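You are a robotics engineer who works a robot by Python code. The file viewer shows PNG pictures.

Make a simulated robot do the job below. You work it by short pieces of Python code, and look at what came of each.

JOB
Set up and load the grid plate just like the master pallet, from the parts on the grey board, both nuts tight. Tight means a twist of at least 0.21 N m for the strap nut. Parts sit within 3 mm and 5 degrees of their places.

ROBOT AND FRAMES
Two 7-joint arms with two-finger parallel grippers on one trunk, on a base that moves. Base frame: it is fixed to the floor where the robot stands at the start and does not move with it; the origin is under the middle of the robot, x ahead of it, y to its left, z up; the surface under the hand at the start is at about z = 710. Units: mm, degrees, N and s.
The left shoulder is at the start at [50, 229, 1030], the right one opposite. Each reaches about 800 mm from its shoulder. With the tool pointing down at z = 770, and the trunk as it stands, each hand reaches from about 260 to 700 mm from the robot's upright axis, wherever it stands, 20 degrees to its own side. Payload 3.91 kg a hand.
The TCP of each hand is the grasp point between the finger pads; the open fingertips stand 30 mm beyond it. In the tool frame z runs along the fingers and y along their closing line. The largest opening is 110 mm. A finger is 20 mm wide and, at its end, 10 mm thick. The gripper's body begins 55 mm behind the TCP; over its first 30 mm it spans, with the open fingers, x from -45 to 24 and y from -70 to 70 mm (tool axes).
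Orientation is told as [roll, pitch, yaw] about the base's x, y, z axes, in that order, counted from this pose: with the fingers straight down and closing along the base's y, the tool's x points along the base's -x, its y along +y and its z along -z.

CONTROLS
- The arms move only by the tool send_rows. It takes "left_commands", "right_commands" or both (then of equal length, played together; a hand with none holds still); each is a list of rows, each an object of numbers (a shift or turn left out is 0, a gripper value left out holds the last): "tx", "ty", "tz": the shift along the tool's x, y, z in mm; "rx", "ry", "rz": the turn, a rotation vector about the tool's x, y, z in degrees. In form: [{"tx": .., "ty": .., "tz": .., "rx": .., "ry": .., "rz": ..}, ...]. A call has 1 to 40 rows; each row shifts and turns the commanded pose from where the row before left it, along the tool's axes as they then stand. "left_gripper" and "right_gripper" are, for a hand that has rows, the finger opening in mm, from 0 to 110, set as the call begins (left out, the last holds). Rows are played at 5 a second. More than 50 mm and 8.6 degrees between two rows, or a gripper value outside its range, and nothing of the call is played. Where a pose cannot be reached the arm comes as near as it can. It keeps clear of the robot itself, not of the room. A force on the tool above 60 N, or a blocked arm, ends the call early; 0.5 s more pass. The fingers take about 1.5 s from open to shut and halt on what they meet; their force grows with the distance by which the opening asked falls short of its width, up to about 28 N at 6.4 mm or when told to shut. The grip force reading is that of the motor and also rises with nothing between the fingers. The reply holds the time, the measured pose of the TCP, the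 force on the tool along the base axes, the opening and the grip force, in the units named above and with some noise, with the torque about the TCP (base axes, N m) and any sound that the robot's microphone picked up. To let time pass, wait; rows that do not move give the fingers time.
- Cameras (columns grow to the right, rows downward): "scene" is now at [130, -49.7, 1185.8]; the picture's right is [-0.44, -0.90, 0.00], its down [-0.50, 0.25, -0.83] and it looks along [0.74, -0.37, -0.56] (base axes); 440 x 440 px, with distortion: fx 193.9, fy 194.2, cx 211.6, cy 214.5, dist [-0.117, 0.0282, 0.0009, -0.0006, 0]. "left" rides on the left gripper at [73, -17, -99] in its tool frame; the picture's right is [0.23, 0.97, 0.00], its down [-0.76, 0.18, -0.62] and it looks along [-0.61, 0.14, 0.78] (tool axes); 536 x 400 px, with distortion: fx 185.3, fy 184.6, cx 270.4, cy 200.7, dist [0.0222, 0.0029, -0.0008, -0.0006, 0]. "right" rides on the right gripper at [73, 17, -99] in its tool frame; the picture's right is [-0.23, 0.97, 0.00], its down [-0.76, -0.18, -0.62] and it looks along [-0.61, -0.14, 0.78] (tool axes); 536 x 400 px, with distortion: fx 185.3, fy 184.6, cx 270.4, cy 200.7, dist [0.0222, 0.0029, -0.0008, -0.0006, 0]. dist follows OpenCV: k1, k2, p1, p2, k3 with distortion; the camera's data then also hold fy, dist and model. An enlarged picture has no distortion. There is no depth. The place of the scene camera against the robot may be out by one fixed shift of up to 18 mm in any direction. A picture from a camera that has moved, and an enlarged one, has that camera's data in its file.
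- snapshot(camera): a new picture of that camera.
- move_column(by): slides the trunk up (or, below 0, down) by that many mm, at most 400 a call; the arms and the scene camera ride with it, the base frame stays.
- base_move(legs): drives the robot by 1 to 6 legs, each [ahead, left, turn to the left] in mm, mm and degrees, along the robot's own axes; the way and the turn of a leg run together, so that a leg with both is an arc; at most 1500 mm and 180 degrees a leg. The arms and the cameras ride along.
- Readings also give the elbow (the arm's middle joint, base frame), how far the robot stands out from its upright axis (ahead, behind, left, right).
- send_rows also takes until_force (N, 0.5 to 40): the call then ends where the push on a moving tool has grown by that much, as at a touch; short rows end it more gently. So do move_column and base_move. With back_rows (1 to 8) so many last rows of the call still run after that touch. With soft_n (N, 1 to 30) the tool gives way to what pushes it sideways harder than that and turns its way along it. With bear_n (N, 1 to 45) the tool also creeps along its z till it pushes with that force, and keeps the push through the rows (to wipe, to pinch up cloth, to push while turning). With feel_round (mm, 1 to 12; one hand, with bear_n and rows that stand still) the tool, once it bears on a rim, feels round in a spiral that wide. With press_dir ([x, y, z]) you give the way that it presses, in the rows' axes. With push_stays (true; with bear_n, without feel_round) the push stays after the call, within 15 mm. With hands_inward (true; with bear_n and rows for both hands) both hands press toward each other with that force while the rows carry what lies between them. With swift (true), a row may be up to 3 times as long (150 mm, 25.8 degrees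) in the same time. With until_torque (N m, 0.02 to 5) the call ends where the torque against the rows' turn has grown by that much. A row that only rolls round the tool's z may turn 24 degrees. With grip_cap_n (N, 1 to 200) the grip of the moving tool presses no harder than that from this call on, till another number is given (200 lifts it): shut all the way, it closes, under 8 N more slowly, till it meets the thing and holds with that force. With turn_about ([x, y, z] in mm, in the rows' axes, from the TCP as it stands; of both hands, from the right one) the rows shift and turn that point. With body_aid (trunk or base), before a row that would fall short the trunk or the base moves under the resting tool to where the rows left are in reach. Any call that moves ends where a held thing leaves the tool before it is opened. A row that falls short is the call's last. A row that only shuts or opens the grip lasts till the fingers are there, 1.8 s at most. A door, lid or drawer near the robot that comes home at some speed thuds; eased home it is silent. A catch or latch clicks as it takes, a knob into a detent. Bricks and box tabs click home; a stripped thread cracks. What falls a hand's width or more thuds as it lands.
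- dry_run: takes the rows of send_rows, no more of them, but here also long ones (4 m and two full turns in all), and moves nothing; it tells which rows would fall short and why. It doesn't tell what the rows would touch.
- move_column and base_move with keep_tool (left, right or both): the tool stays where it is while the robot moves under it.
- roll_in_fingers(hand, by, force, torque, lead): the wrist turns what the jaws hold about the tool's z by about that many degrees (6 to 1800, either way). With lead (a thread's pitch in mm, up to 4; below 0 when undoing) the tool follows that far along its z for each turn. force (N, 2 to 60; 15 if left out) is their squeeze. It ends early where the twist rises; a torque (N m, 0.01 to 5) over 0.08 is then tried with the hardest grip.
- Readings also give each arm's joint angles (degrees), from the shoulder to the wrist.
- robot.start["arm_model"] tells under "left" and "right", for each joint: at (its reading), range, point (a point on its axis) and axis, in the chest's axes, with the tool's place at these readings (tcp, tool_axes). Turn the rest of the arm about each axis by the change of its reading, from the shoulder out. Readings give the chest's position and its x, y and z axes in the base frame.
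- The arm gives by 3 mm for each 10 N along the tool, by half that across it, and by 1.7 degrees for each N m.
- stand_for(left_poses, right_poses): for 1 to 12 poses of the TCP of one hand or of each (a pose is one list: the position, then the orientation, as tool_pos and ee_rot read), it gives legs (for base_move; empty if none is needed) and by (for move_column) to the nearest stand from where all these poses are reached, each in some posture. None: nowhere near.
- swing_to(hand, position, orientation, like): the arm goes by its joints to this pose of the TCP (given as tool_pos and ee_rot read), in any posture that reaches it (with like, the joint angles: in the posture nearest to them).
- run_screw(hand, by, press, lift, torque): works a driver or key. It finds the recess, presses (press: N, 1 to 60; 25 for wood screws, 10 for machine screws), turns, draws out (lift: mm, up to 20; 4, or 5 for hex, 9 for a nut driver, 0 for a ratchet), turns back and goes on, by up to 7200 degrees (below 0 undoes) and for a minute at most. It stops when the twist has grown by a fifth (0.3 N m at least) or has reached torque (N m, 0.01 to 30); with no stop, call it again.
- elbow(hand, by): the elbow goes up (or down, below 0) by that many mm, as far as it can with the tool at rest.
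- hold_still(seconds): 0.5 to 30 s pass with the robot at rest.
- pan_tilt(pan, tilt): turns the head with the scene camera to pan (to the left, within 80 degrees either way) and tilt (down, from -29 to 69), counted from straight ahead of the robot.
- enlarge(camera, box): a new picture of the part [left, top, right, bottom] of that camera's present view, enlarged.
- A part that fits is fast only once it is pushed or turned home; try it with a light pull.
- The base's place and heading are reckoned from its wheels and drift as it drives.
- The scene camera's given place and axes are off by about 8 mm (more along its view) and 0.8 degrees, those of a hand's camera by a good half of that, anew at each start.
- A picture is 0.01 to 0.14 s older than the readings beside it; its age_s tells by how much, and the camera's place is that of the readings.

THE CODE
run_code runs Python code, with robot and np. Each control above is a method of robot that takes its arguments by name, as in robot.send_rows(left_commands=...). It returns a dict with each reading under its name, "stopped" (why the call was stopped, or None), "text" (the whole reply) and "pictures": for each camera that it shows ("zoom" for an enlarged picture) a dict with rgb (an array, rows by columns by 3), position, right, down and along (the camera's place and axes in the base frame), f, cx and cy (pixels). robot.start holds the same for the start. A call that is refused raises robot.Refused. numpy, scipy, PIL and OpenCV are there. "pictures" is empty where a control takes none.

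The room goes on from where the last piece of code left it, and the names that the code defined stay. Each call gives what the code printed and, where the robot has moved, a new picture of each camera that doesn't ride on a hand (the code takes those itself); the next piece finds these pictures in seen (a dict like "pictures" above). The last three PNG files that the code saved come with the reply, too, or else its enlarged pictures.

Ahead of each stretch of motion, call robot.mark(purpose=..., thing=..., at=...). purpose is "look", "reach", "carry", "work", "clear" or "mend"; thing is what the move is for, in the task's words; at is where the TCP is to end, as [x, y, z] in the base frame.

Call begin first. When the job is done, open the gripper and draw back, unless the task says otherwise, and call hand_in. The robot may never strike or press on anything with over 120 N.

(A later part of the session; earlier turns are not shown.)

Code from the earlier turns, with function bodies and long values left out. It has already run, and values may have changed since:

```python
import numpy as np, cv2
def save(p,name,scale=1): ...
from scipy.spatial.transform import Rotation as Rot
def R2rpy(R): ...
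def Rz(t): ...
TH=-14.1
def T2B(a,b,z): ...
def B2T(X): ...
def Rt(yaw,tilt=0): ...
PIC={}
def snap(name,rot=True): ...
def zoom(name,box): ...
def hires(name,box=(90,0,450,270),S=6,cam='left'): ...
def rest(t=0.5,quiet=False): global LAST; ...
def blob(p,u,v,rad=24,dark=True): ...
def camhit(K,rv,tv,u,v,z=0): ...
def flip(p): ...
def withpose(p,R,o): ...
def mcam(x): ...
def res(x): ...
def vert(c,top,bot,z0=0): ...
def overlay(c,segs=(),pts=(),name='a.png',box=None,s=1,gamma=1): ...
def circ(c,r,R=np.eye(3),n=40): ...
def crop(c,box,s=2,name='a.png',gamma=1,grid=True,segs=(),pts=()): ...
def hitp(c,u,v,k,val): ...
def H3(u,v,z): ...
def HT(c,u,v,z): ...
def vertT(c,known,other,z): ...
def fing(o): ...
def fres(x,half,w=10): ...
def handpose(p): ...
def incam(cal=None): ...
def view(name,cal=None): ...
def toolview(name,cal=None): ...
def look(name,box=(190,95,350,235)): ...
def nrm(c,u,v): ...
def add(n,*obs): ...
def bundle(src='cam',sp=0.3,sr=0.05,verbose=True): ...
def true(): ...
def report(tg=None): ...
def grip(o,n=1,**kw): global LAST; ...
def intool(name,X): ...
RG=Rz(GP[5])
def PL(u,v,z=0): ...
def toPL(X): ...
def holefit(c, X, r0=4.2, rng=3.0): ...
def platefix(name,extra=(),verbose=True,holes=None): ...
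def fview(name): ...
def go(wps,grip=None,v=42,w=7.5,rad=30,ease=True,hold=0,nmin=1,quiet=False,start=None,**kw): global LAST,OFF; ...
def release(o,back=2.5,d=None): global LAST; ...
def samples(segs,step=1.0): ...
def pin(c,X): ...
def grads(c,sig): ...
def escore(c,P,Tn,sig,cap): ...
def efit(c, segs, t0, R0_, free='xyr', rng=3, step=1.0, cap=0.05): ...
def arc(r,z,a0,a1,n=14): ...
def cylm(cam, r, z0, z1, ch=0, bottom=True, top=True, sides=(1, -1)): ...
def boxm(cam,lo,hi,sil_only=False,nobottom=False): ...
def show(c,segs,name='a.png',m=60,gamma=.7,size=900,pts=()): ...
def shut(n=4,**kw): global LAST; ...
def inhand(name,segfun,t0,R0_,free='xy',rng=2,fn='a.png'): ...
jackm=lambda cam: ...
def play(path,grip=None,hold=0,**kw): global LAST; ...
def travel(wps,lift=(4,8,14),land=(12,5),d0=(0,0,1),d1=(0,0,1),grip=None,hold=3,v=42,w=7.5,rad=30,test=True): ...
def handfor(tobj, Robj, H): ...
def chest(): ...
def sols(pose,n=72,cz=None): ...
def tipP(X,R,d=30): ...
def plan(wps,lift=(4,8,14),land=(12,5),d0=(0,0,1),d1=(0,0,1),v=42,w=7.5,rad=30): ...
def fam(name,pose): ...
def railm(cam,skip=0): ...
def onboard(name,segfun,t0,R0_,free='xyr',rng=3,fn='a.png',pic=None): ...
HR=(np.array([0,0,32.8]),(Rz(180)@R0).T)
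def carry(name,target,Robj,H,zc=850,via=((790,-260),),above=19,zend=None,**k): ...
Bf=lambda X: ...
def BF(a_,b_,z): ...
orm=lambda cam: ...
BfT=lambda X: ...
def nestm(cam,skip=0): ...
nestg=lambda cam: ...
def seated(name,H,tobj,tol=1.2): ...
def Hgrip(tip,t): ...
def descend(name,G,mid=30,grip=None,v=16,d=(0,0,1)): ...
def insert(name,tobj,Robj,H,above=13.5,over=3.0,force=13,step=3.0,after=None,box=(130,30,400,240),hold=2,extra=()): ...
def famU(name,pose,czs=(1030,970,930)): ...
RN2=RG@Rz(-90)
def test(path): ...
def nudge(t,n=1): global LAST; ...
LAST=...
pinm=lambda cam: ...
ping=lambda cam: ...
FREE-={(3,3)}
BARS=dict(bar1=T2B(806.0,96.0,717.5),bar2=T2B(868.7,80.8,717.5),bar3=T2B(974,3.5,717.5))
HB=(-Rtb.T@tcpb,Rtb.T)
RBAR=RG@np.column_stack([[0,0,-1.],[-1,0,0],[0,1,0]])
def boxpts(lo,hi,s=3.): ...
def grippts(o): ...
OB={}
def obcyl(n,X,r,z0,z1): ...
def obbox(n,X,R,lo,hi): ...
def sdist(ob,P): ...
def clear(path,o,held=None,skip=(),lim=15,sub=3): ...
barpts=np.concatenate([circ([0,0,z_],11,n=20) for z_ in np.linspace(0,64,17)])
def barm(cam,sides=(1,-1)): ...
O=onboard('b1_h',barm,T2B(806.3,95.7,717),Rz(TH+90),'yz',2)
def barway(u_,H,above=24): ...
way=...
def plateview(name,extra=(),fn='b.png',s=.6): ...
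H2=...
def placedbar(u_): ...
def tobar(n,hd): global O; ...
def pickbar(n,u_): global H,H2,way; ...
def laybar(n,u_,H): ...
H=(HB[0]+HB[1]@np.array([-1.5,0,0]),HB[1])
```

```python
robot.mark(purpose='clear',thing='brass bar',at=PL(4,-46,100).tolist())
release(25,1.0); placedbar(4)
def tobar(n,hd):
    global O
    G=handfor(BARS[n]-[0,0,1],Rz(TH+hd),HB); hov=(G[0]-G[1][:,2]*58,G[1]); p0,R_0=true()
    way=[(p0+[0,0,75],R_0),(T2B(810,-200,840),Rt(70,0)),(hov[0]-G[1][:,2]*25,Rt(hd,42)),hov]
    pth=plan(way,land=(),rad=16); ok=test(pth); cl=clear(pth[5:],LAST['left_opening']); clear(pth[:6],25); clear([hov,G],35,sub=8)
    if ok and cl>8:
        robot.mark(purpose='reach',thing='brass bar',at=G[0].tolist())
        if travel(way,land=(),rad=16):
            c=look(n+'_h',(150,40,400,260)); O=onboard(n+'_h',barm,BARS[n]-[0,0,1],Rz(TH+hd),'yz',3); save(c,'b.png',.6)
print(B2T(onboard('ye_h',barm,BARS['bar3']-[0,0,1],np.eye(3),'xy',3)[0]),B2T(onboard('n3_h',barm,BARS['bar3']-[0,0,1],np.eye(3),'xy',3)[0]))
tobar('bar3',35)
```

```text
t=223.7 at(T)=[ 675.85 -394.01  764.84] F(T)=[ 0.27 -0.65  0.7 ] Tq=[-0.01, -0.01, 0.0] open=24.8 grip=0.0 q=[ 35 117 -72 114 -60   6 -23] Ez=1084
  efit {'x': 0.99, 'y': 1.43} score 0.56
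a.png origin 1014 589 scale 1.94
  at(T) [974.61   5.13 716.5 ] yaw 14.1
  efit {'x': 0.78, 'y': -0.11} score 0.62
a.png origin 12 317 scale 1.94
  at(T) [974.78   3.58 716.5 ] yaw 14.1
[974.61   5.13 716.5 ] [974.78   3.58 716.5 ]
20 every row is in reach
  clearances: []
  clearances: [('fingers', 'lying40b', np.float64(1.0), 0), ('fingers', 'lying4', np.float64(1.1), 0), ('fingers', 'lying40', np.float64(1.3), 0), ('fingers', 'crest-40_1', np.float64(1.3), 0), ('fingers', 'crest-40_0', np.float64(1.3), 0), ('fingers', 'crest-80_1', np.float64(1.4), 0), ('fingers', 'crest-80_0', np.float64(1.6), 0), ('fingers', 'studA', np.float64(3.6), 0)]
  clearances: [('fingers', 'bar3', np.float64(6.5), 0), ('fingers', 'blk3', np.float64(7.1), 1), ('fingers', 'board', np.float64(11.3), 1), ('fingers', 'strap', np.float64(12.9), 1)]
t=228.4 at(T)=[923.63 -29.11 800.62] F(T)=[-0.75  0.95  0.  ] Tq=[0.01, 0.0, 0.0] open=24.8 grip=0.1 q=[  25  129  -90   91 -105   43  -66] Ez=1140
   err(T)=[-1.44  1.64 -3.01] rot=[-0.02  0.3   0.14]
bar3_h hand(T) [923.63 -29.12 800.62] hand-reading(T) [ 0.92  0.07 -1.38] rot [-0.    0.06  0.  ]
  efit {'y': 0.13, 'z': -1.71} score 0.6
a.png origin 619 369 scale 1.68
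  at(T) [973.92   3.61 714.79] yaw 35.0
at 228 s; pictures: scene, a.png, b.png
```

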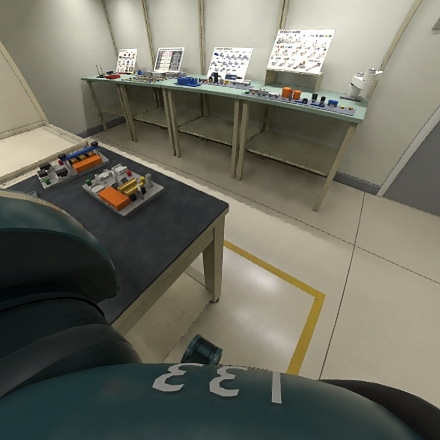

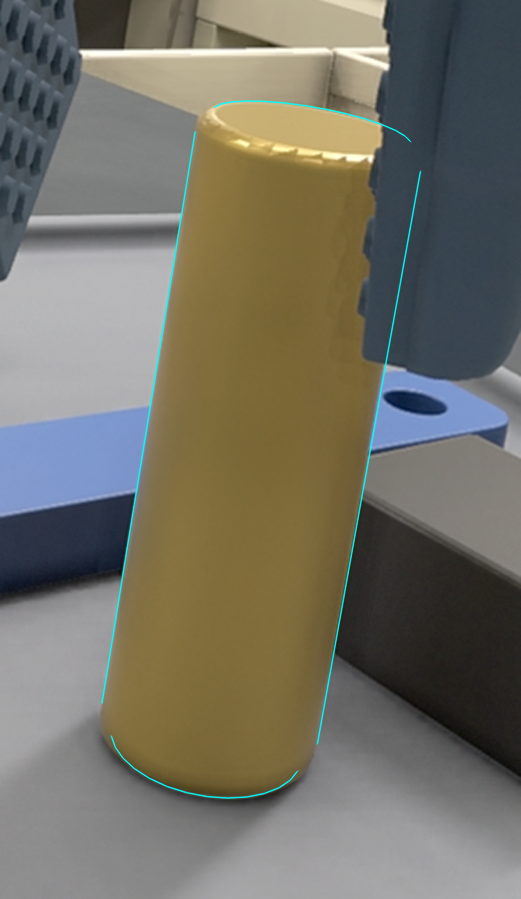

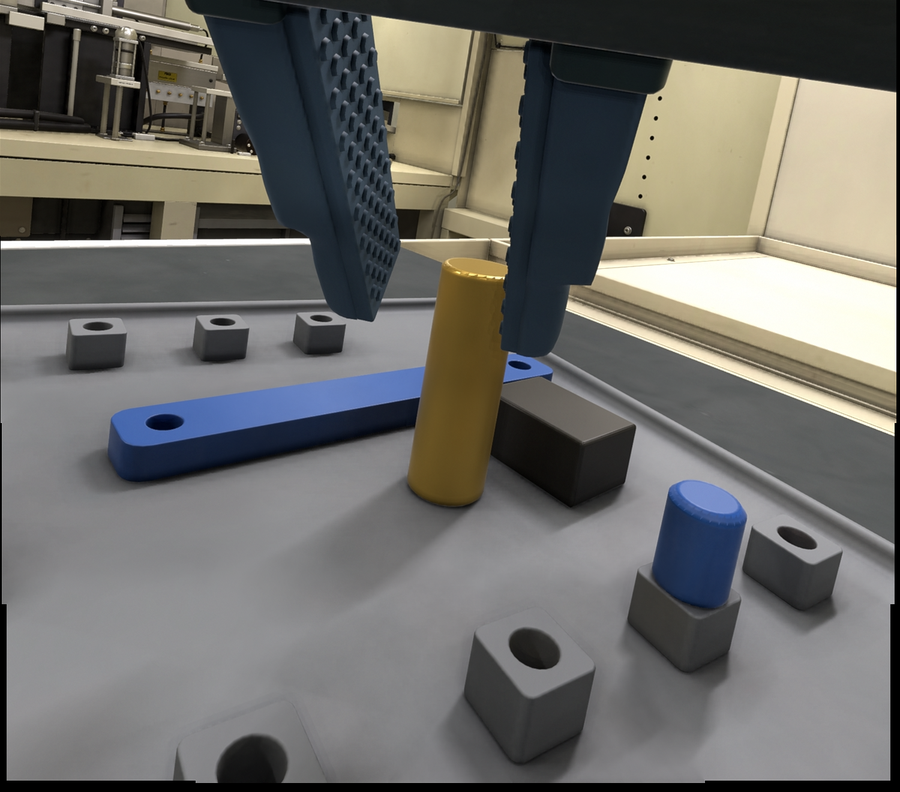

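```python
blkm=lambda cam: boxm(cam,[-19.6,-13.6,0],[19.6,13.6,20.5],nobottom=False)
Ob=O
c=view('re_h'); X=np.array([HT(c,u/.6,v/.6,737) for u,v in [(655,159),(803,163),(809,266),(655,258)]]); print(X,X.mean(0),np.linalg.norm(X-np.roll(X,1,0),axis=1))
d_=X[1]-X[0]+X[2]-X[3]; K3=onboard('re_h',blkm,T2B(*X.mean(0)[:2],716.5),Rz(TH+np.degrees(np.arctan2(d_[1],d_[0]))),'xyr',2,fn='a.png')
K3b=onboard('n3_h',blkm,*K3,'xyr',2,fn='b.png')
obbox('blk3',K3[0],K3[1],[-20,-14,0],[20,14,21]); O=Ob
G=handfor(O[0],O[1],HB); clear([handpose(PIC['bar3_h']),G],33,sub=8)
```

```text
[[ 998.03  -22.51  737.  ]
 [ 999.14   17.12  737.  ]
 [1026.98   15.94  737.  ]
 [1025.48  -23.79  737.  ]] [1012.41   -3.31  737.  ] [27.48 39.65 27.86 39.76]
  efit {'x': 0.42, 'y': 0.25, 'r': -0.12} score 0.59
a.png origin 1015 204 scale 2.28
  at(T) [1012.18   -2.88  716.5 ] yaw 88.0
  efit {'x': -0.77, 'y': -1.12, 'r': 0.05} score 0.72
b.png origin 35 576 scale 2.09
  at(T) [1013.27   -3.69  716.5 ] yaw 88.05
  clearances: [('fingers', 'bar3', np.float64(4.8), 0), ('fingers', 'blk3', np.float64(5.8), 1), ('fingers', 'board', np.float64(9.6), 1), ('fingers', 'strap', np.float64(12.4), 1)]
at 228 s; pictures: a.png, b.png
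```

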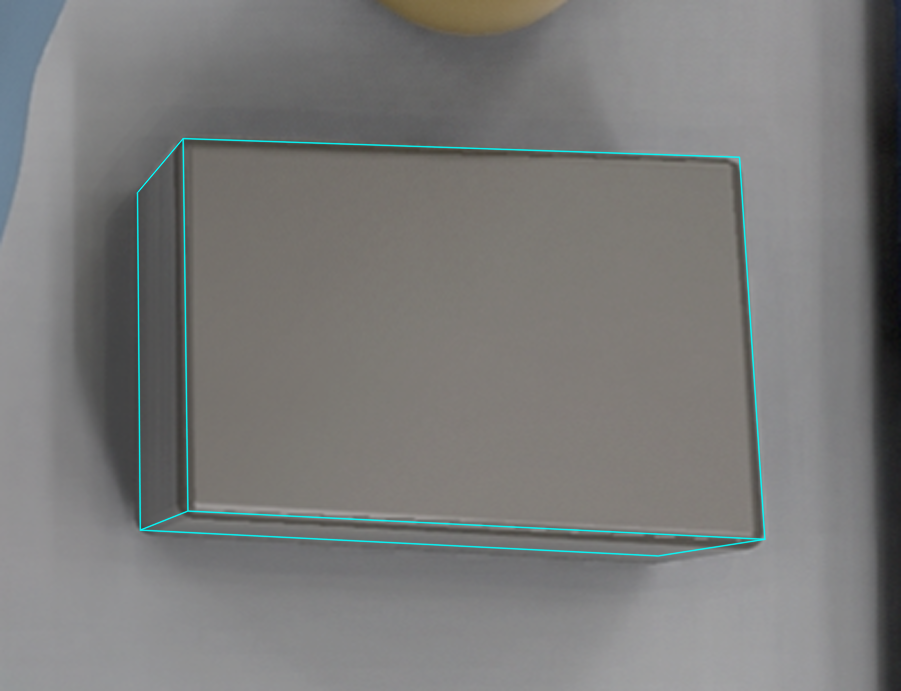

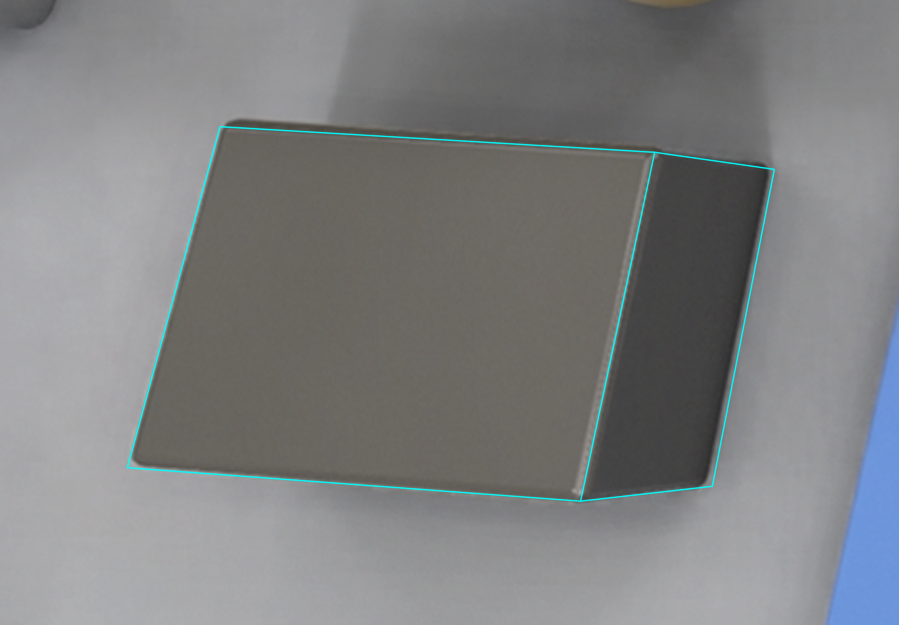

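```python
def barway(u_,H,above=24):
    p0,R_0=true(); hov=handfor(PL(u_,-92,23.6+above),RBAR,H)
    return [(p0+[0,0,55],R_0),(T2B(840,-170,830),Rt(70,0)),(hov[0]+[0,0,48],hov[1]),hov]
def pickbar(n,u_):
    global H,H2,way
    G=handfor(O[0],O[1],HB)
    if not descend(n+'_h',G,mid=36,d=-G[1][:,2],v=14,grip=33): return
    shut()
    if not 19<LAST['left_opening']<23: return
    H=HB; OB.pop(n); way=barway(u_,H); pth=plan(way,rad=20); ok=test(pth); cl=clear(pth[4:],22,barpts@H[1].T+H[0])
    clear([way[-1],handfor(PL(u_,-92,23.6),RBAR,H)],25,sub=4)
    if ok and cl>4.5:
        robot.mark(purpose='carry',thing='brass bar',at=handfor(PL(u_,-92,23.6),RBAR,H)[0].tolist())
        if travel(way,rad=20):
            c=look(n+'_p',(100,0,440,260)); platefix(n+'_p'); H2=inhand(n+'_p',barm,*H,'yzx',2); plateview(n+'_p'); print('shift',HB[1].T@(H2[0]-HB[0]))
pickbar('bar3',76)
```

```text
t=229.9 at(T)=[958.11  -7.22 763.14] F(T)=[-0.05  0.19 -0.1 ] Tq=[-0.01, 0.03, 0.01] open=33.1 grip=0.0 q=[  27  120  -97   80 -104   37  -67] Ez=1101
   err(T)=[-0.48 -0.1   2.24] rot=[-0.07 -0.47  0.2 ]
t=231.7 at(T)=[958.02  -7.24 763.09] F(T)=[-1.16  0.12 -0.5 ] Tq=[0.03, -0.02, 0.0] open=21.4 grip=28.3 q=[  27  120  -97   80 -104   37  -67] Ez=1101
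22 every row is in reach
  clearances: [('fingers', 'studB', np.float64(5.5), 15), ('fingers', 'lying40b', np.float64(6.5), 18), ('fingers', 'lying40', np.float64(9.8), 18)]
  clearances: [('fingers', 'lying40b', np.float64(0.8), 1), ('fingers', 'lying40', np.float64(1.0), 1), ('fingers', 'crest-40_2', np.float64(3.4), 1), ('fingers', 'crest-40_3', np.float64(3.4), 1), ('fingers', 'crest-80_2', np.float64(3.5), 1), ('fingers', 'crest-80_3', np.float64(3.5), 1), ('fingers', 'studB', np.float64(3.9), 0), ('fingers', 'railbase-80', np.float64(11.0), 1)]
t=236.9 at(T)=[ 749.27 -394.77  794.41] F(T)=[-0.12 -0.34 -1.6 ] Tq=[0.05, -0.04, 0.01] open=21.4 grip=28.2 q=[ 51 115 -78  99 -45  24 -42] Ez=1054
   err(T)=[ 1.16 -0.74  2.3 ] rot=[-0.06  0.37 -0.13]
bar3_p hand(T) [ 749.27 -394.77  794.41] hand-reading(T) [ 3.27 -0.63  1.21] rot [0.16 0.06 0.04]
 platefix bar3_p: [(2, 3), (3, 1), (3, 2), (4, 1), (4, 2)] r=4.17 corr(T)=[-0.7   1.44 -0.13] rot=[ 0.02 -0.02 -0.03] rms=0.11px  hand(PL)=[ 76.46 -45.19  68.48]
  efit {'y': -0.13, 'z': -0.36, 'x': -0.26} score 0.57
a.png origin 808 116 scale 1.35
  in hand [19.82 -0.13 45.91] rot [0. 0. 0.]
shift [-0.26 -0.13 -0.36]
at 237 s; pictures: scene, a.png, b.png
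```

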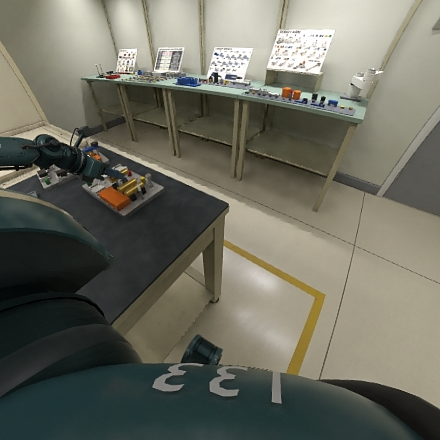

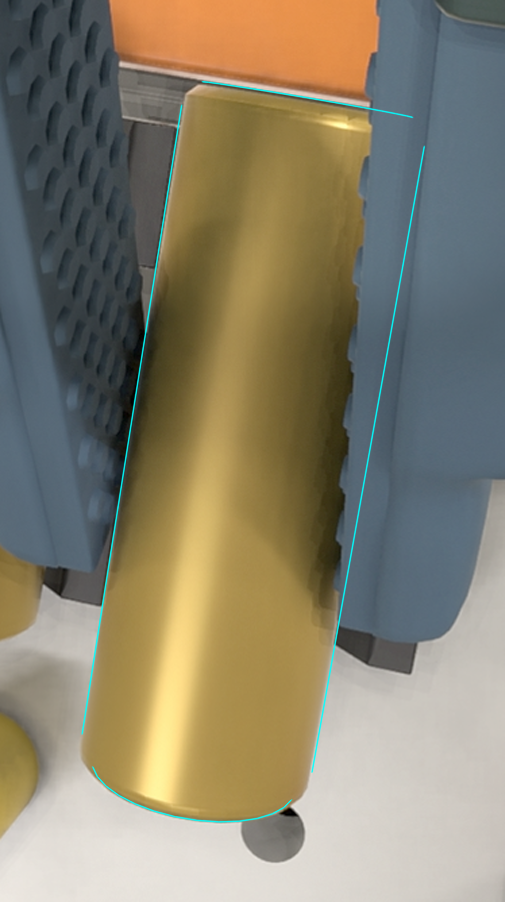

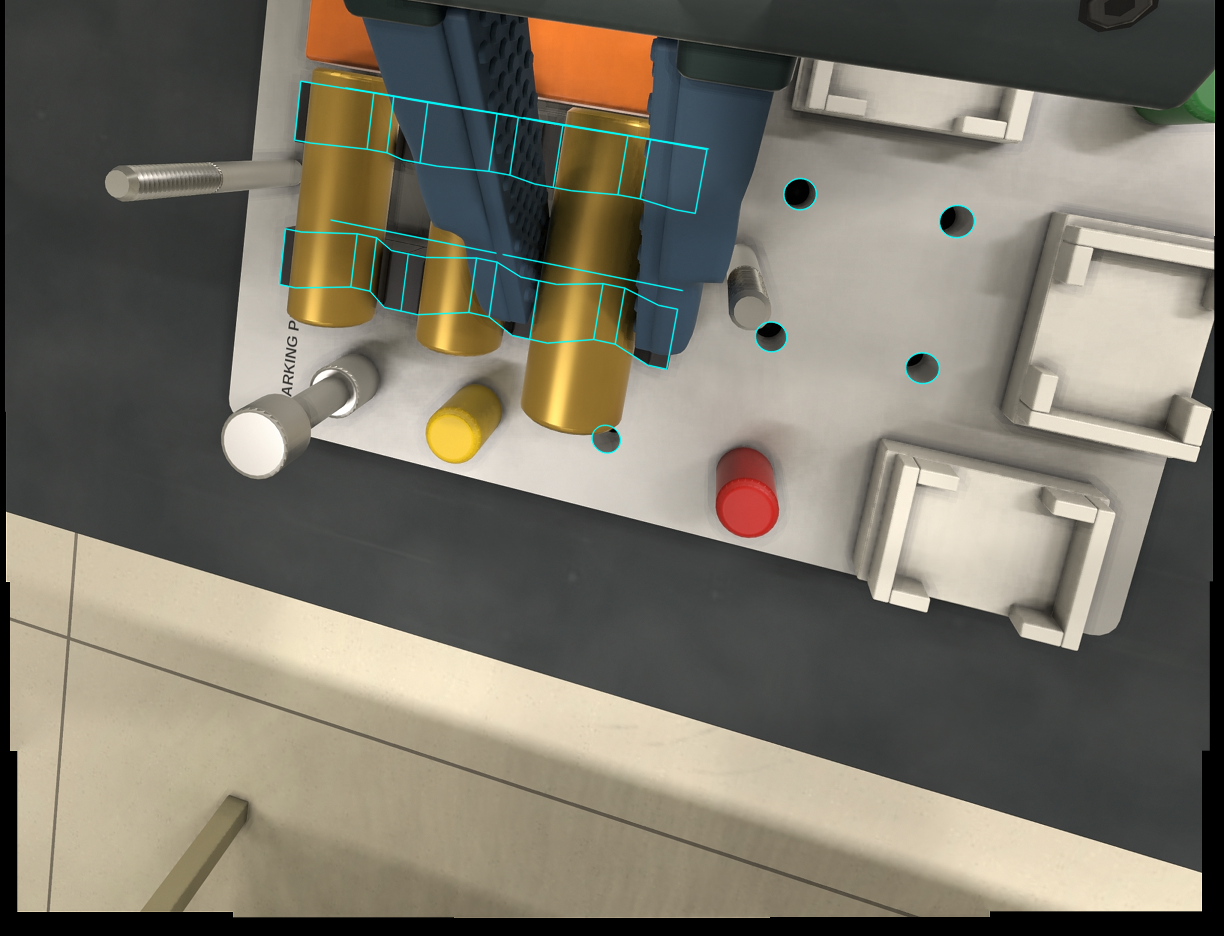

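```python
H=(H2[0]*[1,0,1],H2[1]); laybar('bar3',76,H)
```

```text
t=239.7 at(T)=[ 748.46 -394.55  768.64] F(T)=[-0.46 -0.22  0.8 ] Tq=[0.01, 0.03, -0.02] open=21.4 grip=27.8 q=[ 51 113 -82  99 -45  20 -44] Ez=1046
   STOPPED: stopped in row 11 (left hand): the force on the tool changed by as much as was asked; the commanded pose now lies on the row's line, as far along as the tool got
   ["stopped in row 11 (left hand): the force on the tool changed by as much as was asked; the commanded pose now lies on the row's line, as far along as the tool got"]
bar3_p2 hand(T) [ 748.45 -394.55  768.63] hand-reading(T) [ 1.08 -0.66 -0.47] rot [-0.12  0.02 -0.1 ]
 platefix bar3_p2: [(2, 3), (3, 1), (3, 2), (4, 1), (4, 2)] r=4.15 corr(T)=[-0.16  0.41  0.69] rot=[ 0.01 -0.03  0.04] rms=0.11px  hand(PL)=[ 76.19 -46.    43.52]
  object at [ 76.4  -92.48  25.08] wanted [ 76.  -92.   23.6] rot err [-0.01 -0.19  0.19]
  efit {'y': -0.14, 'z': -0.89} score 0.58
a.png origin 718 30 scale 1.07
[ 76.14 -92.89  23.6 ]
at 240 s; pictures: scene, a.png
```

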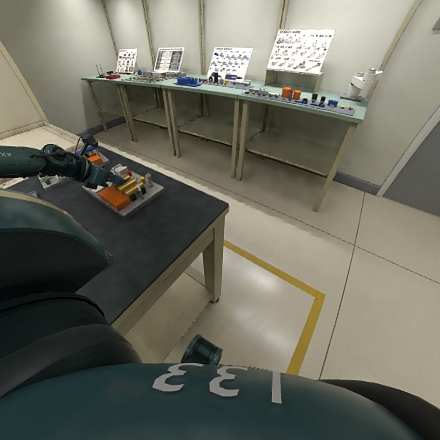

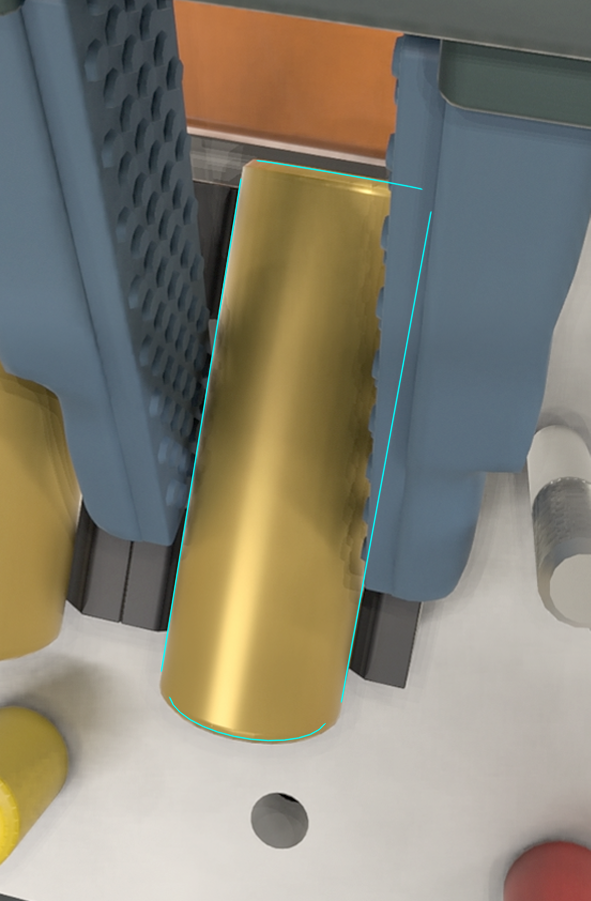

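```python
robot.mark(purpose='clear',thing='brass bar',at=PL(76,-46,100).tolist())
release(25,0); placedbar(76)
blkm=lambda cam: boxm(cam,[-19.8,-13.8,0.2],[19.8,13.8,19.8],sil_only=True)
K1=onboard('or_m',blkm,T2B(784.5,-115,716.5),Rz(TH-89),'xyr',3,fn='c.png')
HK=(np.array([0,0,37.5]),HR[1]); G=handfor(*K1,HK); hov=(G[0]+[0,0,45],G[1]); p0,R_0=true(); print(R2rpy(G[1]))
way=[(p0+[0,0,72],R_0),(T2B(775,-230,830),Rt(90,-15)),(hov[0]+[0,0,15],hov[1]),hov]
pth=plan(way,land=(),rad=16); ok=test(pth); cl=clear(pth[5:],25); clear(pth[:6],25); clear([hov,G],38,sub=8)
if ok and cl>8:
    robot.mark(purpose='reach',thing='black block',at=G[0].tolist())
    if travel(way,land=(),rad=16):
        c=look('k1_h',(150,40,400,260)); O=onboard('k1_h',blkm,*K1,'xyr',3); save(c,'b.png',.6)
```

```text
t=240.5 at(T)=[ 748.33 -394.58  768.65] F(T)=[ 0.02 -0.1   0.2 ] Tq=[-0.03, 0.02, 0.03] open=24.9 grip=0.0 q=[ 51 112 -82  99 -45  20 -44] Ez=1046
  efit {'x': 1.98, 'y': 1.84, 'r': 0.3} score 0.73
c.png origin 600 512 scale 2.14
  at(T) [ 786.38 -116.95  716.5 ] yaw -88.7
[ 0.   0.  77.2]
13 every row is in reach
  clearances: []
  clearances: [('fingers', 'lying40b', np.float64(1.1), 0), ('fingers', 'lying76', np.float64(1.2), 1), ('fingers', 'lying40', np.float64(1.3), 0), ('fingers', 'crest-80_2', np.float64(3.3), 0), ('fingers', 'crest-80_3', np.float64(3.4), 0), ('fingers', 'studB', np.float64(3.4), 0), ('fingers', 'lying76b', np.float64(4.2), 0), ('fingers', 'crest-40_2', np.float64(4.2), 0)]
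  clearances: [('fingers', 'board', np.float64(1.0), 1), ('fingers', 'blk1', np.float64(2.9), 0)]
t=243.8 at(T)=[ 785.55 -116.93  799.3 ] F(T)=[-0.36  0.63  0.  ] Tq=[-0.02, 0.0, 0.0] open=24.9 grip=0.0 q=[ 37 137 -85  99 -52  55 -48] Ez=1151
   err(T)=[-0.83  0.02  0.3 ] rot=[ 0.12  0.17 -0.18]
k1_h hand(T) [ 785.56 -116.93  799.3 ] hand-reading(T) [ 0.1  -0.37 -0.2 ] rot [ 0.03  0.06 -0.08]
  efit {'x': -0.23, 'y': -0.94, 'r': 0.26} score 0.51
a.png origin 563 420 scale 2.05
  at(T) [ 785.43 -116.74  716.5 ] yaw -88.44
at 244 s; pictures: scene, c.png, a.png, b.png
```

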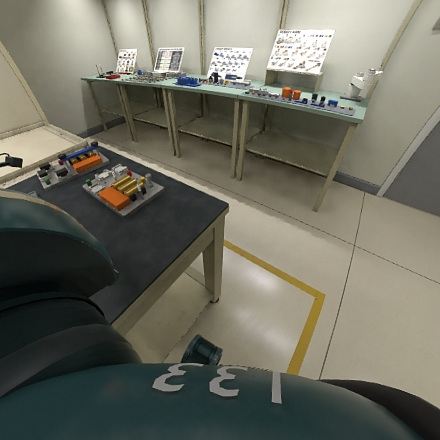

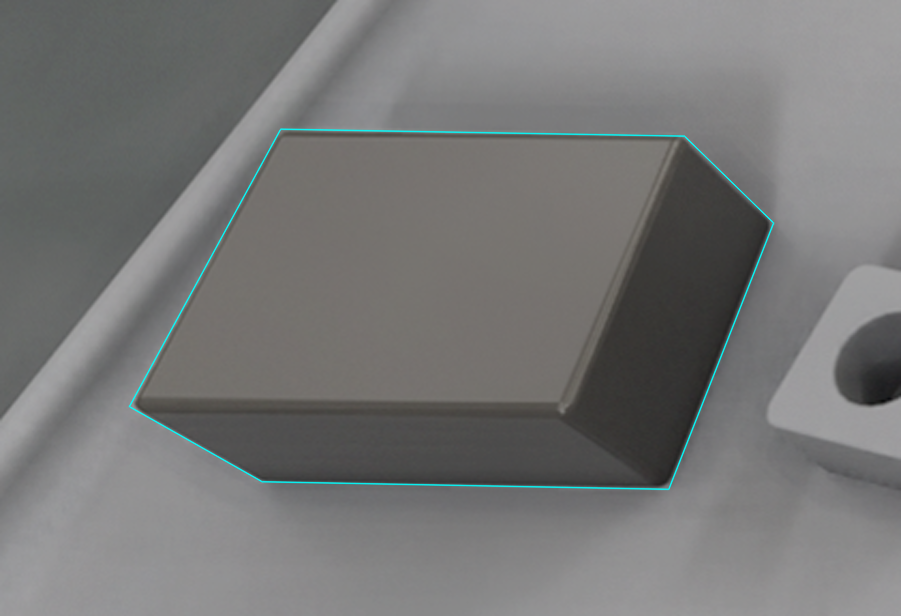

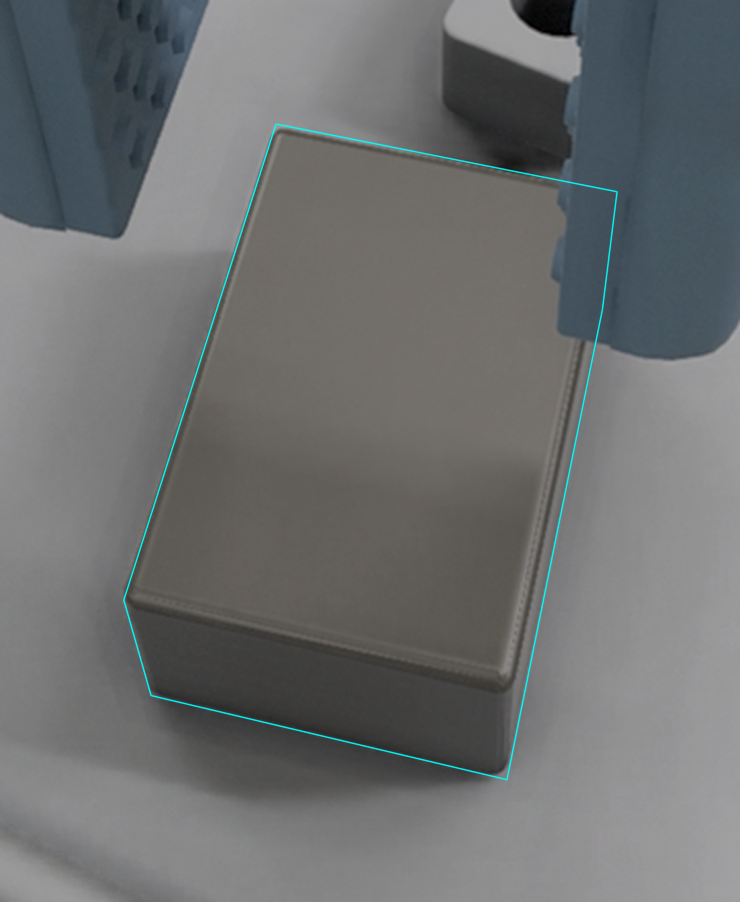

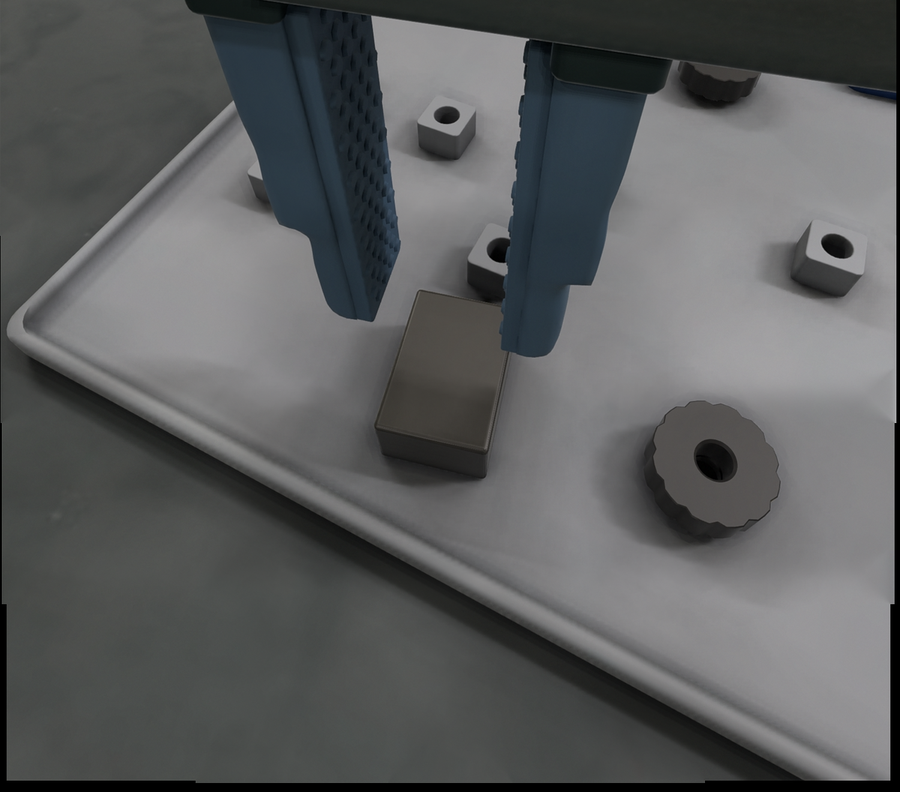

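```python
def blkg(cam):
    S=boxm(cam,[-19.75,-13.75,0.25],[19.75,13.75,19.75],sil_only=True); return S
blkpts=boxpts([-20,-14,0],[20,14,20],4)
def nestfix(name,X,R,fn='c.png'):
    c=fview(name); t,R2,S=efit(c,nestm(R.T@(c['position']-X)),X,R,'xyr',1); print('  nest at',toPL(t)); return t,R2
G=handfor(*O,HK)
if descend('k1_h',G,mid=26,grip=38,v=13):
    shut()
    if 26<LAST['left_opening']<30:
        OB.pop('blk1')
        robot.mark(purpose='carry',thing='black block',at=PL(140,0,45.5).tolist())
        if carry('k1',PL(140,0,8),RG,HK,zc=805,via=((800,-230,812),),zend=815,rad=16,above=16):
            look('k1_p',(130,0,440,250)); platefix('k1_p'); H=inhand('k1_p',blkg,*HK,'xyrzp',2)
            c=fview('k1_p'); overlay(c,[circ(PL(40*i,-40*j),4.2) for i,j in FREE]+[np.array(s)@R.T+X for X,R in ((PL(140,0),RG),(PL(200,-60),RN2),(PL(180,-120),RG)) for s in nestm(R.T@(c['position']-X))],name='b.png',s=.7);
```

```text
t=245.1 at(T)=[ 784.56 -116.26  755.08] F(T)=[-0.27 -0.17  1.1 ] Tq=[-0.05, 0.0, -0.03] open=38.3 grip=0.0 q=[ 38 132 -90  99 -55  49 -46] Ez=1129
   err(T)=[-0.87  0.48  1.08] rot=[0.15 0.26 0.07]
t=246.5 at(T)=[ 784.61 -116.2   755.12] F(T)=[-0.02 -0.32 -0.2 ] Tq=[0.02, 0.01, -0.02] open=27.6 grip=28.4 q=[ 38 132 -90  99 -55  49 -46] Ez=1129
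t=251.0 at(T)=[ 813.36 -347.21  786.39] F(T)=[ 0.85 -0.51 -1.3 ] Tq=[-0.02, 0.02, -0.03] open=27.6 grip=28.2 q=[-18 121 -34  72 -36  58  50] Ez=1118
   err(T)=[ 1.32  0.83 -0.91] rot=[-0.39 -0.1  -0.09]
k1_p hand(T) [ 813.36 -347.21  786.39] hand-reading(T) [0.48 2.09 0.79] rot [ 0.03  0.09 -0.1 ]
 platefix k1_p: [(2, 3), (3, 2), (4, 1), (4, 2)] r=4.16 corr(T)=[ 0.26 -0.92  0.77] rot=[-0.03  0.01  0.07] rms=0.07px  hand(PL)=[141.58  -0.08  61.36]
  efit {'x': -0.84, 'y': 0.06, 'r': 0.02, 'z': 0.06, 'p': 0.51} score 0.56
a.png origin 762 172 scale 1.78
  in hand [-0.84 -0.06 37.44] rot [0.   0.51 0.02]
at 251 s; pictures: scene, a.png, b.png
```

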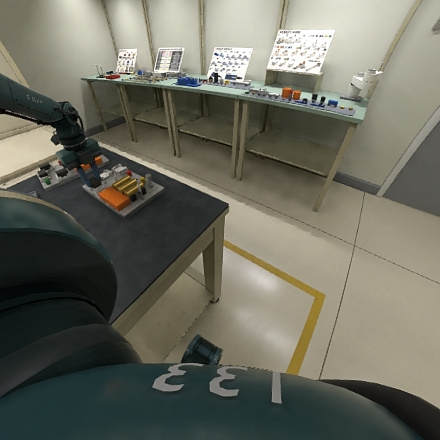

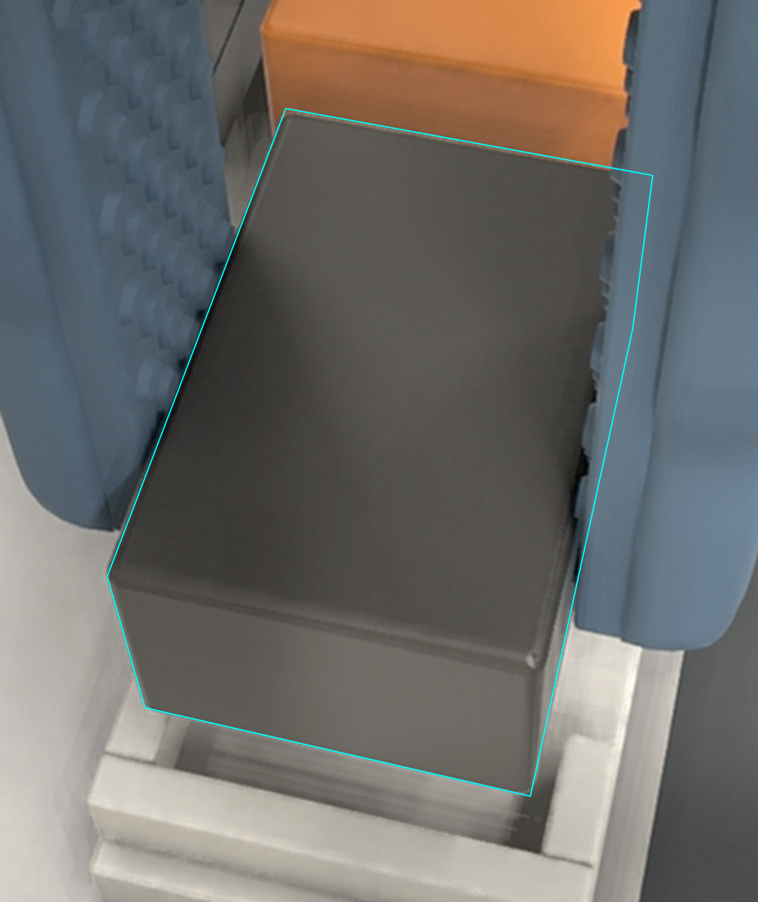

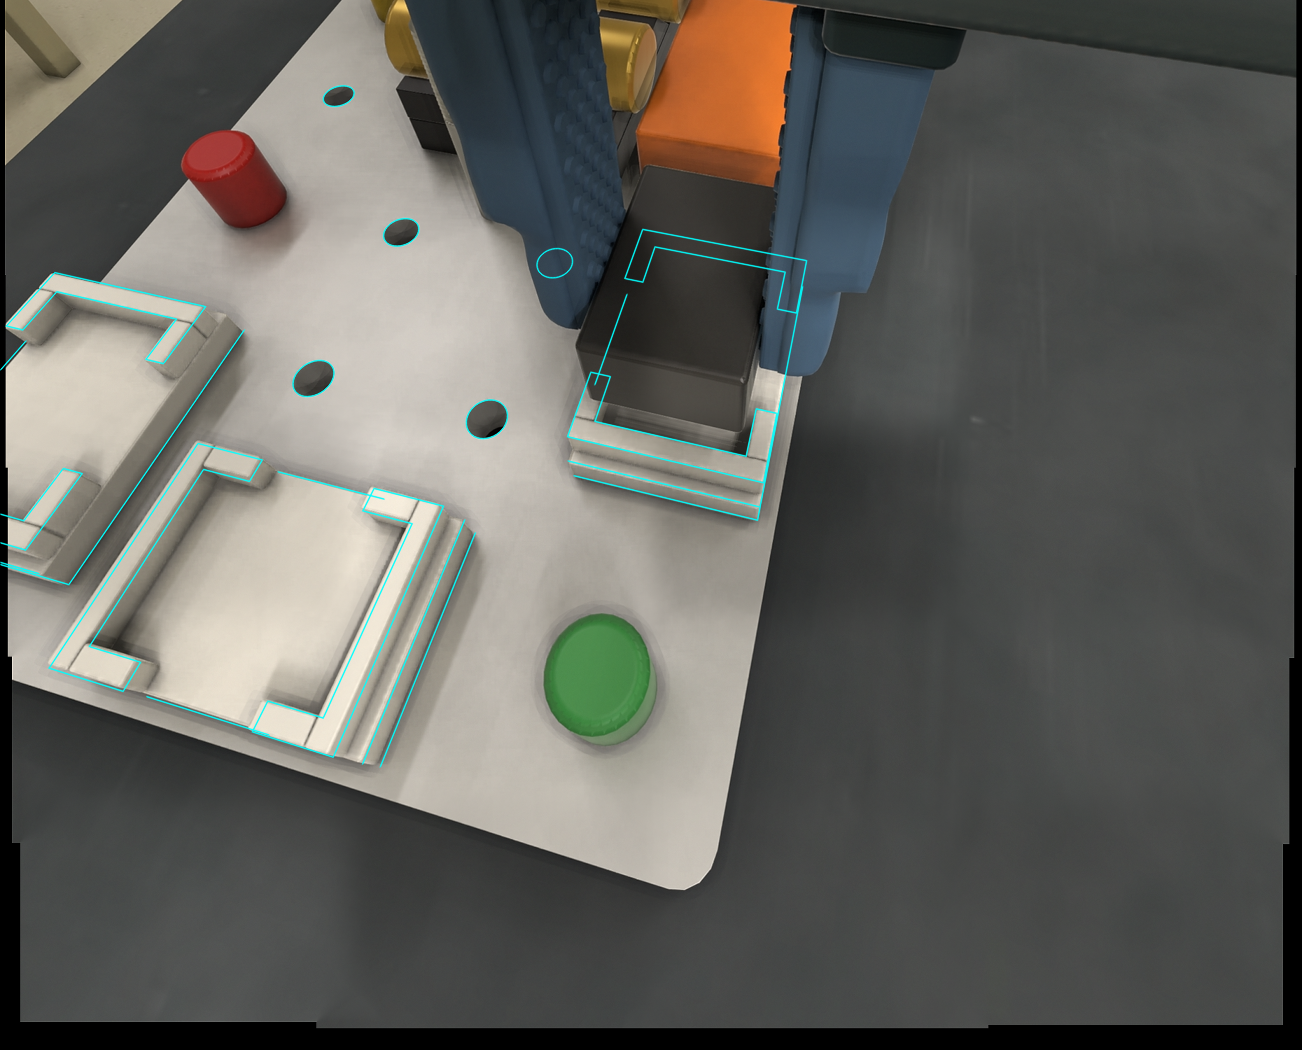

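```python
NS={}
for n,X,R,pics in (('N1',PL(140,0),RG,('re_p','k1_p','n3_p')),('N2',PL(200,-60),RN2,('re_p','k1_p','bar3_p')),('N3',PL(180,-120),RG,('re_p','n1_p','bar3_p'))):
    print(n); L=[nestfix(p_,X,R) for p_ in pics]; NS[n]=(np.median([x[0] for x in L],0),Rot.from_matrix([x[1] for x in L]).mean().as_matrix())
    print('  ->',toPL(NS[n][0]))
if insert('k1_p',NS['N1'][0]+[0,0,8],NS['N1'][1],H,above=10,over=2,force=9,step=2.2,after='k1_p2',box=(200,0,440,250)):
    c=fview('k1_p2'); t0=PL(140,0,8); t,R,S=efit(c,blkg(RG.T@(c['position']-t0)),t0,RG,'xyz',1); show(c,S,m=120); print(toPL(t))
```

```text
N1
  efit {'x': 0.41, 'y': 0.4, 'r': -0.15} score 0.52
  nest at [140.41   0.4    0.  ]
  efit {'x': 0.18, 'y': 0.05, 'r': -0.12} score 0.36
  nest at [140.18   0.05   0.  ]
  efit {'x': 0.09, 'y': 0.38, 'r': 0.02} score 0.53
  nest at [140.09   0.38   0.  ]
  -> [140.11   0.33   0.  ]
N2
  efit {'x': 0.14, 'y': 0.07, 'r': -0.4} score 0.58
  nest at [200.07 -60.14   0.  ]
  efit {'x': 0.82, 'y': -0.22, 'r': -0.44} score 0.6
  nest at [199.78 -60.82   0.  ]
  efit {'x': 0.36, 'y': 0.09, 'r': -0.33} score 0.59
  nest at [200.09 -60.36   0.  ]
  -> [200.09 -60.36   0.  ]
N3
  efit {'x': 0.62, 'y': 0.25, 'r': 0.1} score 0.66
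  nest at [ 180.62 -119.75    0.  ]
  efit {'x': 0.28, 'y': 0.19, 'r': 0.2} score 0.6
  nest at [ 180.28 -119.81    0.  ]
  efit {'x': 0.69, 'y': 0.15, 'r': 0.23} score 0.61
  nest at [ 180.69 -119.85    0.  ]
  -> [ 180.62 -119.75    0.  ]
t=253.0 at(T)=[ 813.45 -347.61  776.36] F(T)=[ 0.46 -0.19  1.6 ] Tq=[-0.02, -0.06, 0.02] open=27.6 grip=27.8 q=[-20 121 -33  72 -37  56  51] Ez=1115
   STOPPED: stopped in row 7 (left hand): the force on the tool changed by as much as was asked; the commanded pose now lies on the row's line, as far along as the tool got
   ["stopped in row 7 (left hand): the force on the tool changed by as much as was asked; the commanded pose now lies on the row's line, as far along as the tool got"]
k1_p2 hand(T) [ 813.44 -347.61  776.36] hand-reading(T) [0.66 0.88 0.56] rot [-0.03  0.23  0.13]
 platefix k1_p2: [(2, 3), (3, 2), (4, 1), (4, 2)] r=4.17 corr(T)=[-0.48 -0.46  0.73] rot=[ 0.   -0.02 -0.08] rms=0.08px  hand(PL)=[140.93  -0.03  51.29]
  object at [140.82  -0.03  13.84] wanted [140.11   0.33   8.  ] rot err [-0.09 -0.59  0.16]
  efit {'x': -0.94, 'y': -1.82, 'z': 0.24} score 0.51
a.png origin 698 127 scale 1.47
[139.06  -1.82   8.24]
at 253 s; pictures: scene, a.png
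```

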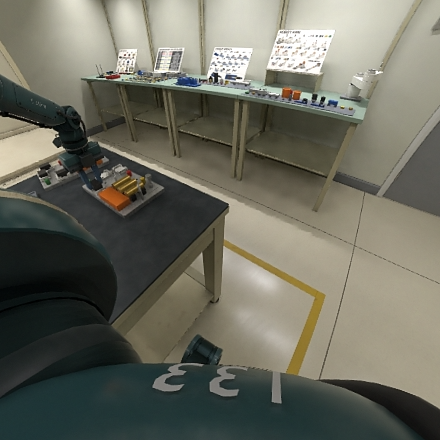

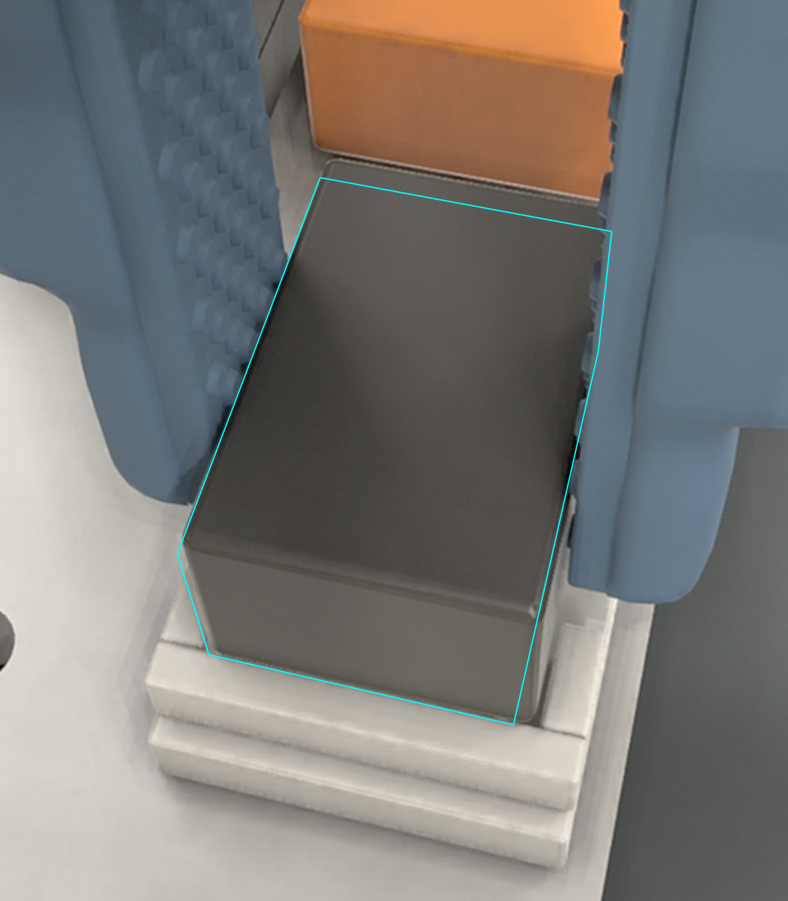

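```python
def reseat(name,tobj,Robj,H,lift=7.0,after=None,box=(200,0,440,250),force=9,over=2):
    st=PIC[name]['fix']; ph,Rh=handfor(tobj,Robj,H); up=np.array([0,0,1.])
    path=[st,(ph+up*lift,Rh),(ph+up*lift,Rh)]+[(ph+up*z_,Rh) for z_ in np.linspace(lift,-over,6)[1:]]
    play(path,hold=2,until_force=force); report()
    look(after,box); p,R=platefix(after); print('  object at',toPL(p+R@H[0]),'wanted',toPL(tobj),'rot err',B2T(np.degrees(Rot.from_matrix(R@H[1]@Robj.T).as_rotvec())))
robot.mark(purpose='carry',thing='black block',at=PL(140,0,45.5).tolist())
reseat('k1_p2',NS['N1'][0]+[0,0,8],NS['N1'][1],H,after='k1_p3')
c=fview('k1_p3'); t0=NS['N1'][0]+[0,0,8]; show(c,[np.array(s)@RG.T+t0 for s in blkg(RG.T@(c['position']-t0))],m=120);
```

```text
t=254.9 at(T)=[ 811.87 -348.03  770.93] F(T)=[-0.29  0.34  2.8 ] Tq=[0.02, 0.11, -0.04] open=27.6 grip=28.4 q=[-21 119 -32  71 -37  57  50] Ez=1109
k1_p3 hand(T) [ 811.87 -348.03  770.92] hand-reading(T) [0.05 1.53 2.22] rot [ 0.02  0.12 -0.01]
 platefix k1_p3: [(2, 3), (3, 2), (4, 1), (4, 2)] r=4.20 corr(T)=[ 0.77 -0.12 -0.36] rot=[ 0.02 -0.02 -0.  ] rms=0.05px  hand(PL)=[140.6   -0.11  44.76]
  object at [139.77  -0.05   7.32] wanted [140.11   0.33   8.  ] rot err [0.01 0.51 0.1 ]
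a.png origin 703 111 scale 1.43
at 255 s; pictures: scene, a.png
```

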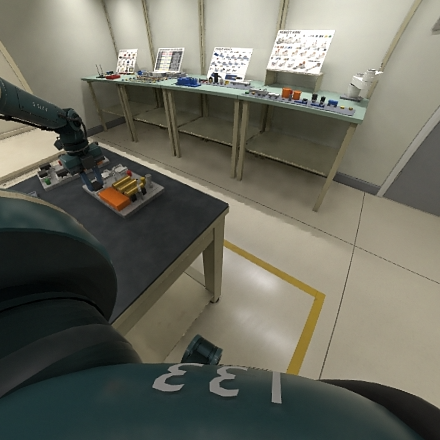

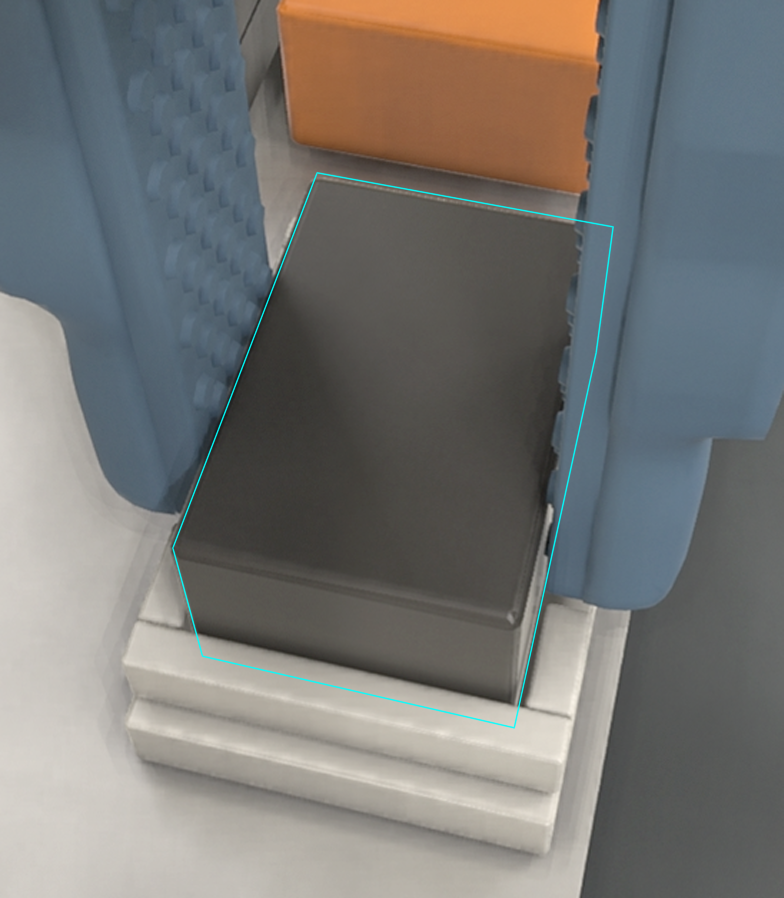

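```python
robot.mark(purpose='clear',thing='black block',at=PL(140,0,100).tolist())
release(39,2); obbox('K1',PL(140,0,8),RG,[-20,-14,0],[20,14,20])
K2=(T2B(968.5,-148.5,716.5),Rz(TH-26.2)); HK2=Hgrip((2.5,0,11),20); G=handfor(*K2,HK2); hov=(G[0]+[0,0,42],G[1]); p0,R_0=true()
way=[(p0+[0,0,45],R_0),(hov[0]+[0,0,15],hov[1]),hov]
pth=plan(way,land=(),rad=16); ok=test(pth); cl=clear(pth[3:],39); clear([hov,G],39,sub=8,skip=('board',))
if ok and cl>8:
    robot.mark(purpose='reach',thing='second black block',at=G[0].tolist())
    if travel(way,land=(),rad=16):
        c=look('k2_h',(150,40,400,260)); O=onboard('k2_h',blkm,*K2,'xyr',4); save(c,'b.png',.6)
```

```text
t=255.6 at(T)=[ 811.79 -348.04  770.88] F(T)=[-0.34  0.53 -1.  ] Tq=[0.02, 0.0, 0.0] open=39.5 grip=0.1 q=[-21 119 -32  71 -37  57  50] Ez=1106
12 every row is in reach
  clearances: [('fingers', 'K1', np.float64(14.2), 0)]
  clearances: [('fingers', 'blk2', np.float64(5.4), 0)]
t=258.7 at(T)=[ 961.08 -144.37  797.6 ] F(T)=[0.31 0.39 0.7 ] Tq=[-0.01, -0.04, -0.01] open=39.5 grip=0.0 q=[ 30 118 -85  62 -37  43  -6] Ez=1092
   err(T)=[-0.46  0.7  -0.09] rot=[ 0.36 -0.31 -0.26]
k2_h hand(T) [ 961.08 -144.37  797.6 ] hand-reading(T) [0.62 1.85 1.5 ] rot [0.12 0.01 0.1 ]
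  efit {'x': -1.3, 'y': 0.27, 'r': 0.23} score 0.65
a.png origin 593 321 scale 2.21
  at(T) [ 967.45 -147.68  716.5 ] yaw -25.97
at 259 s; pictures: scene, a.png, b.png
```

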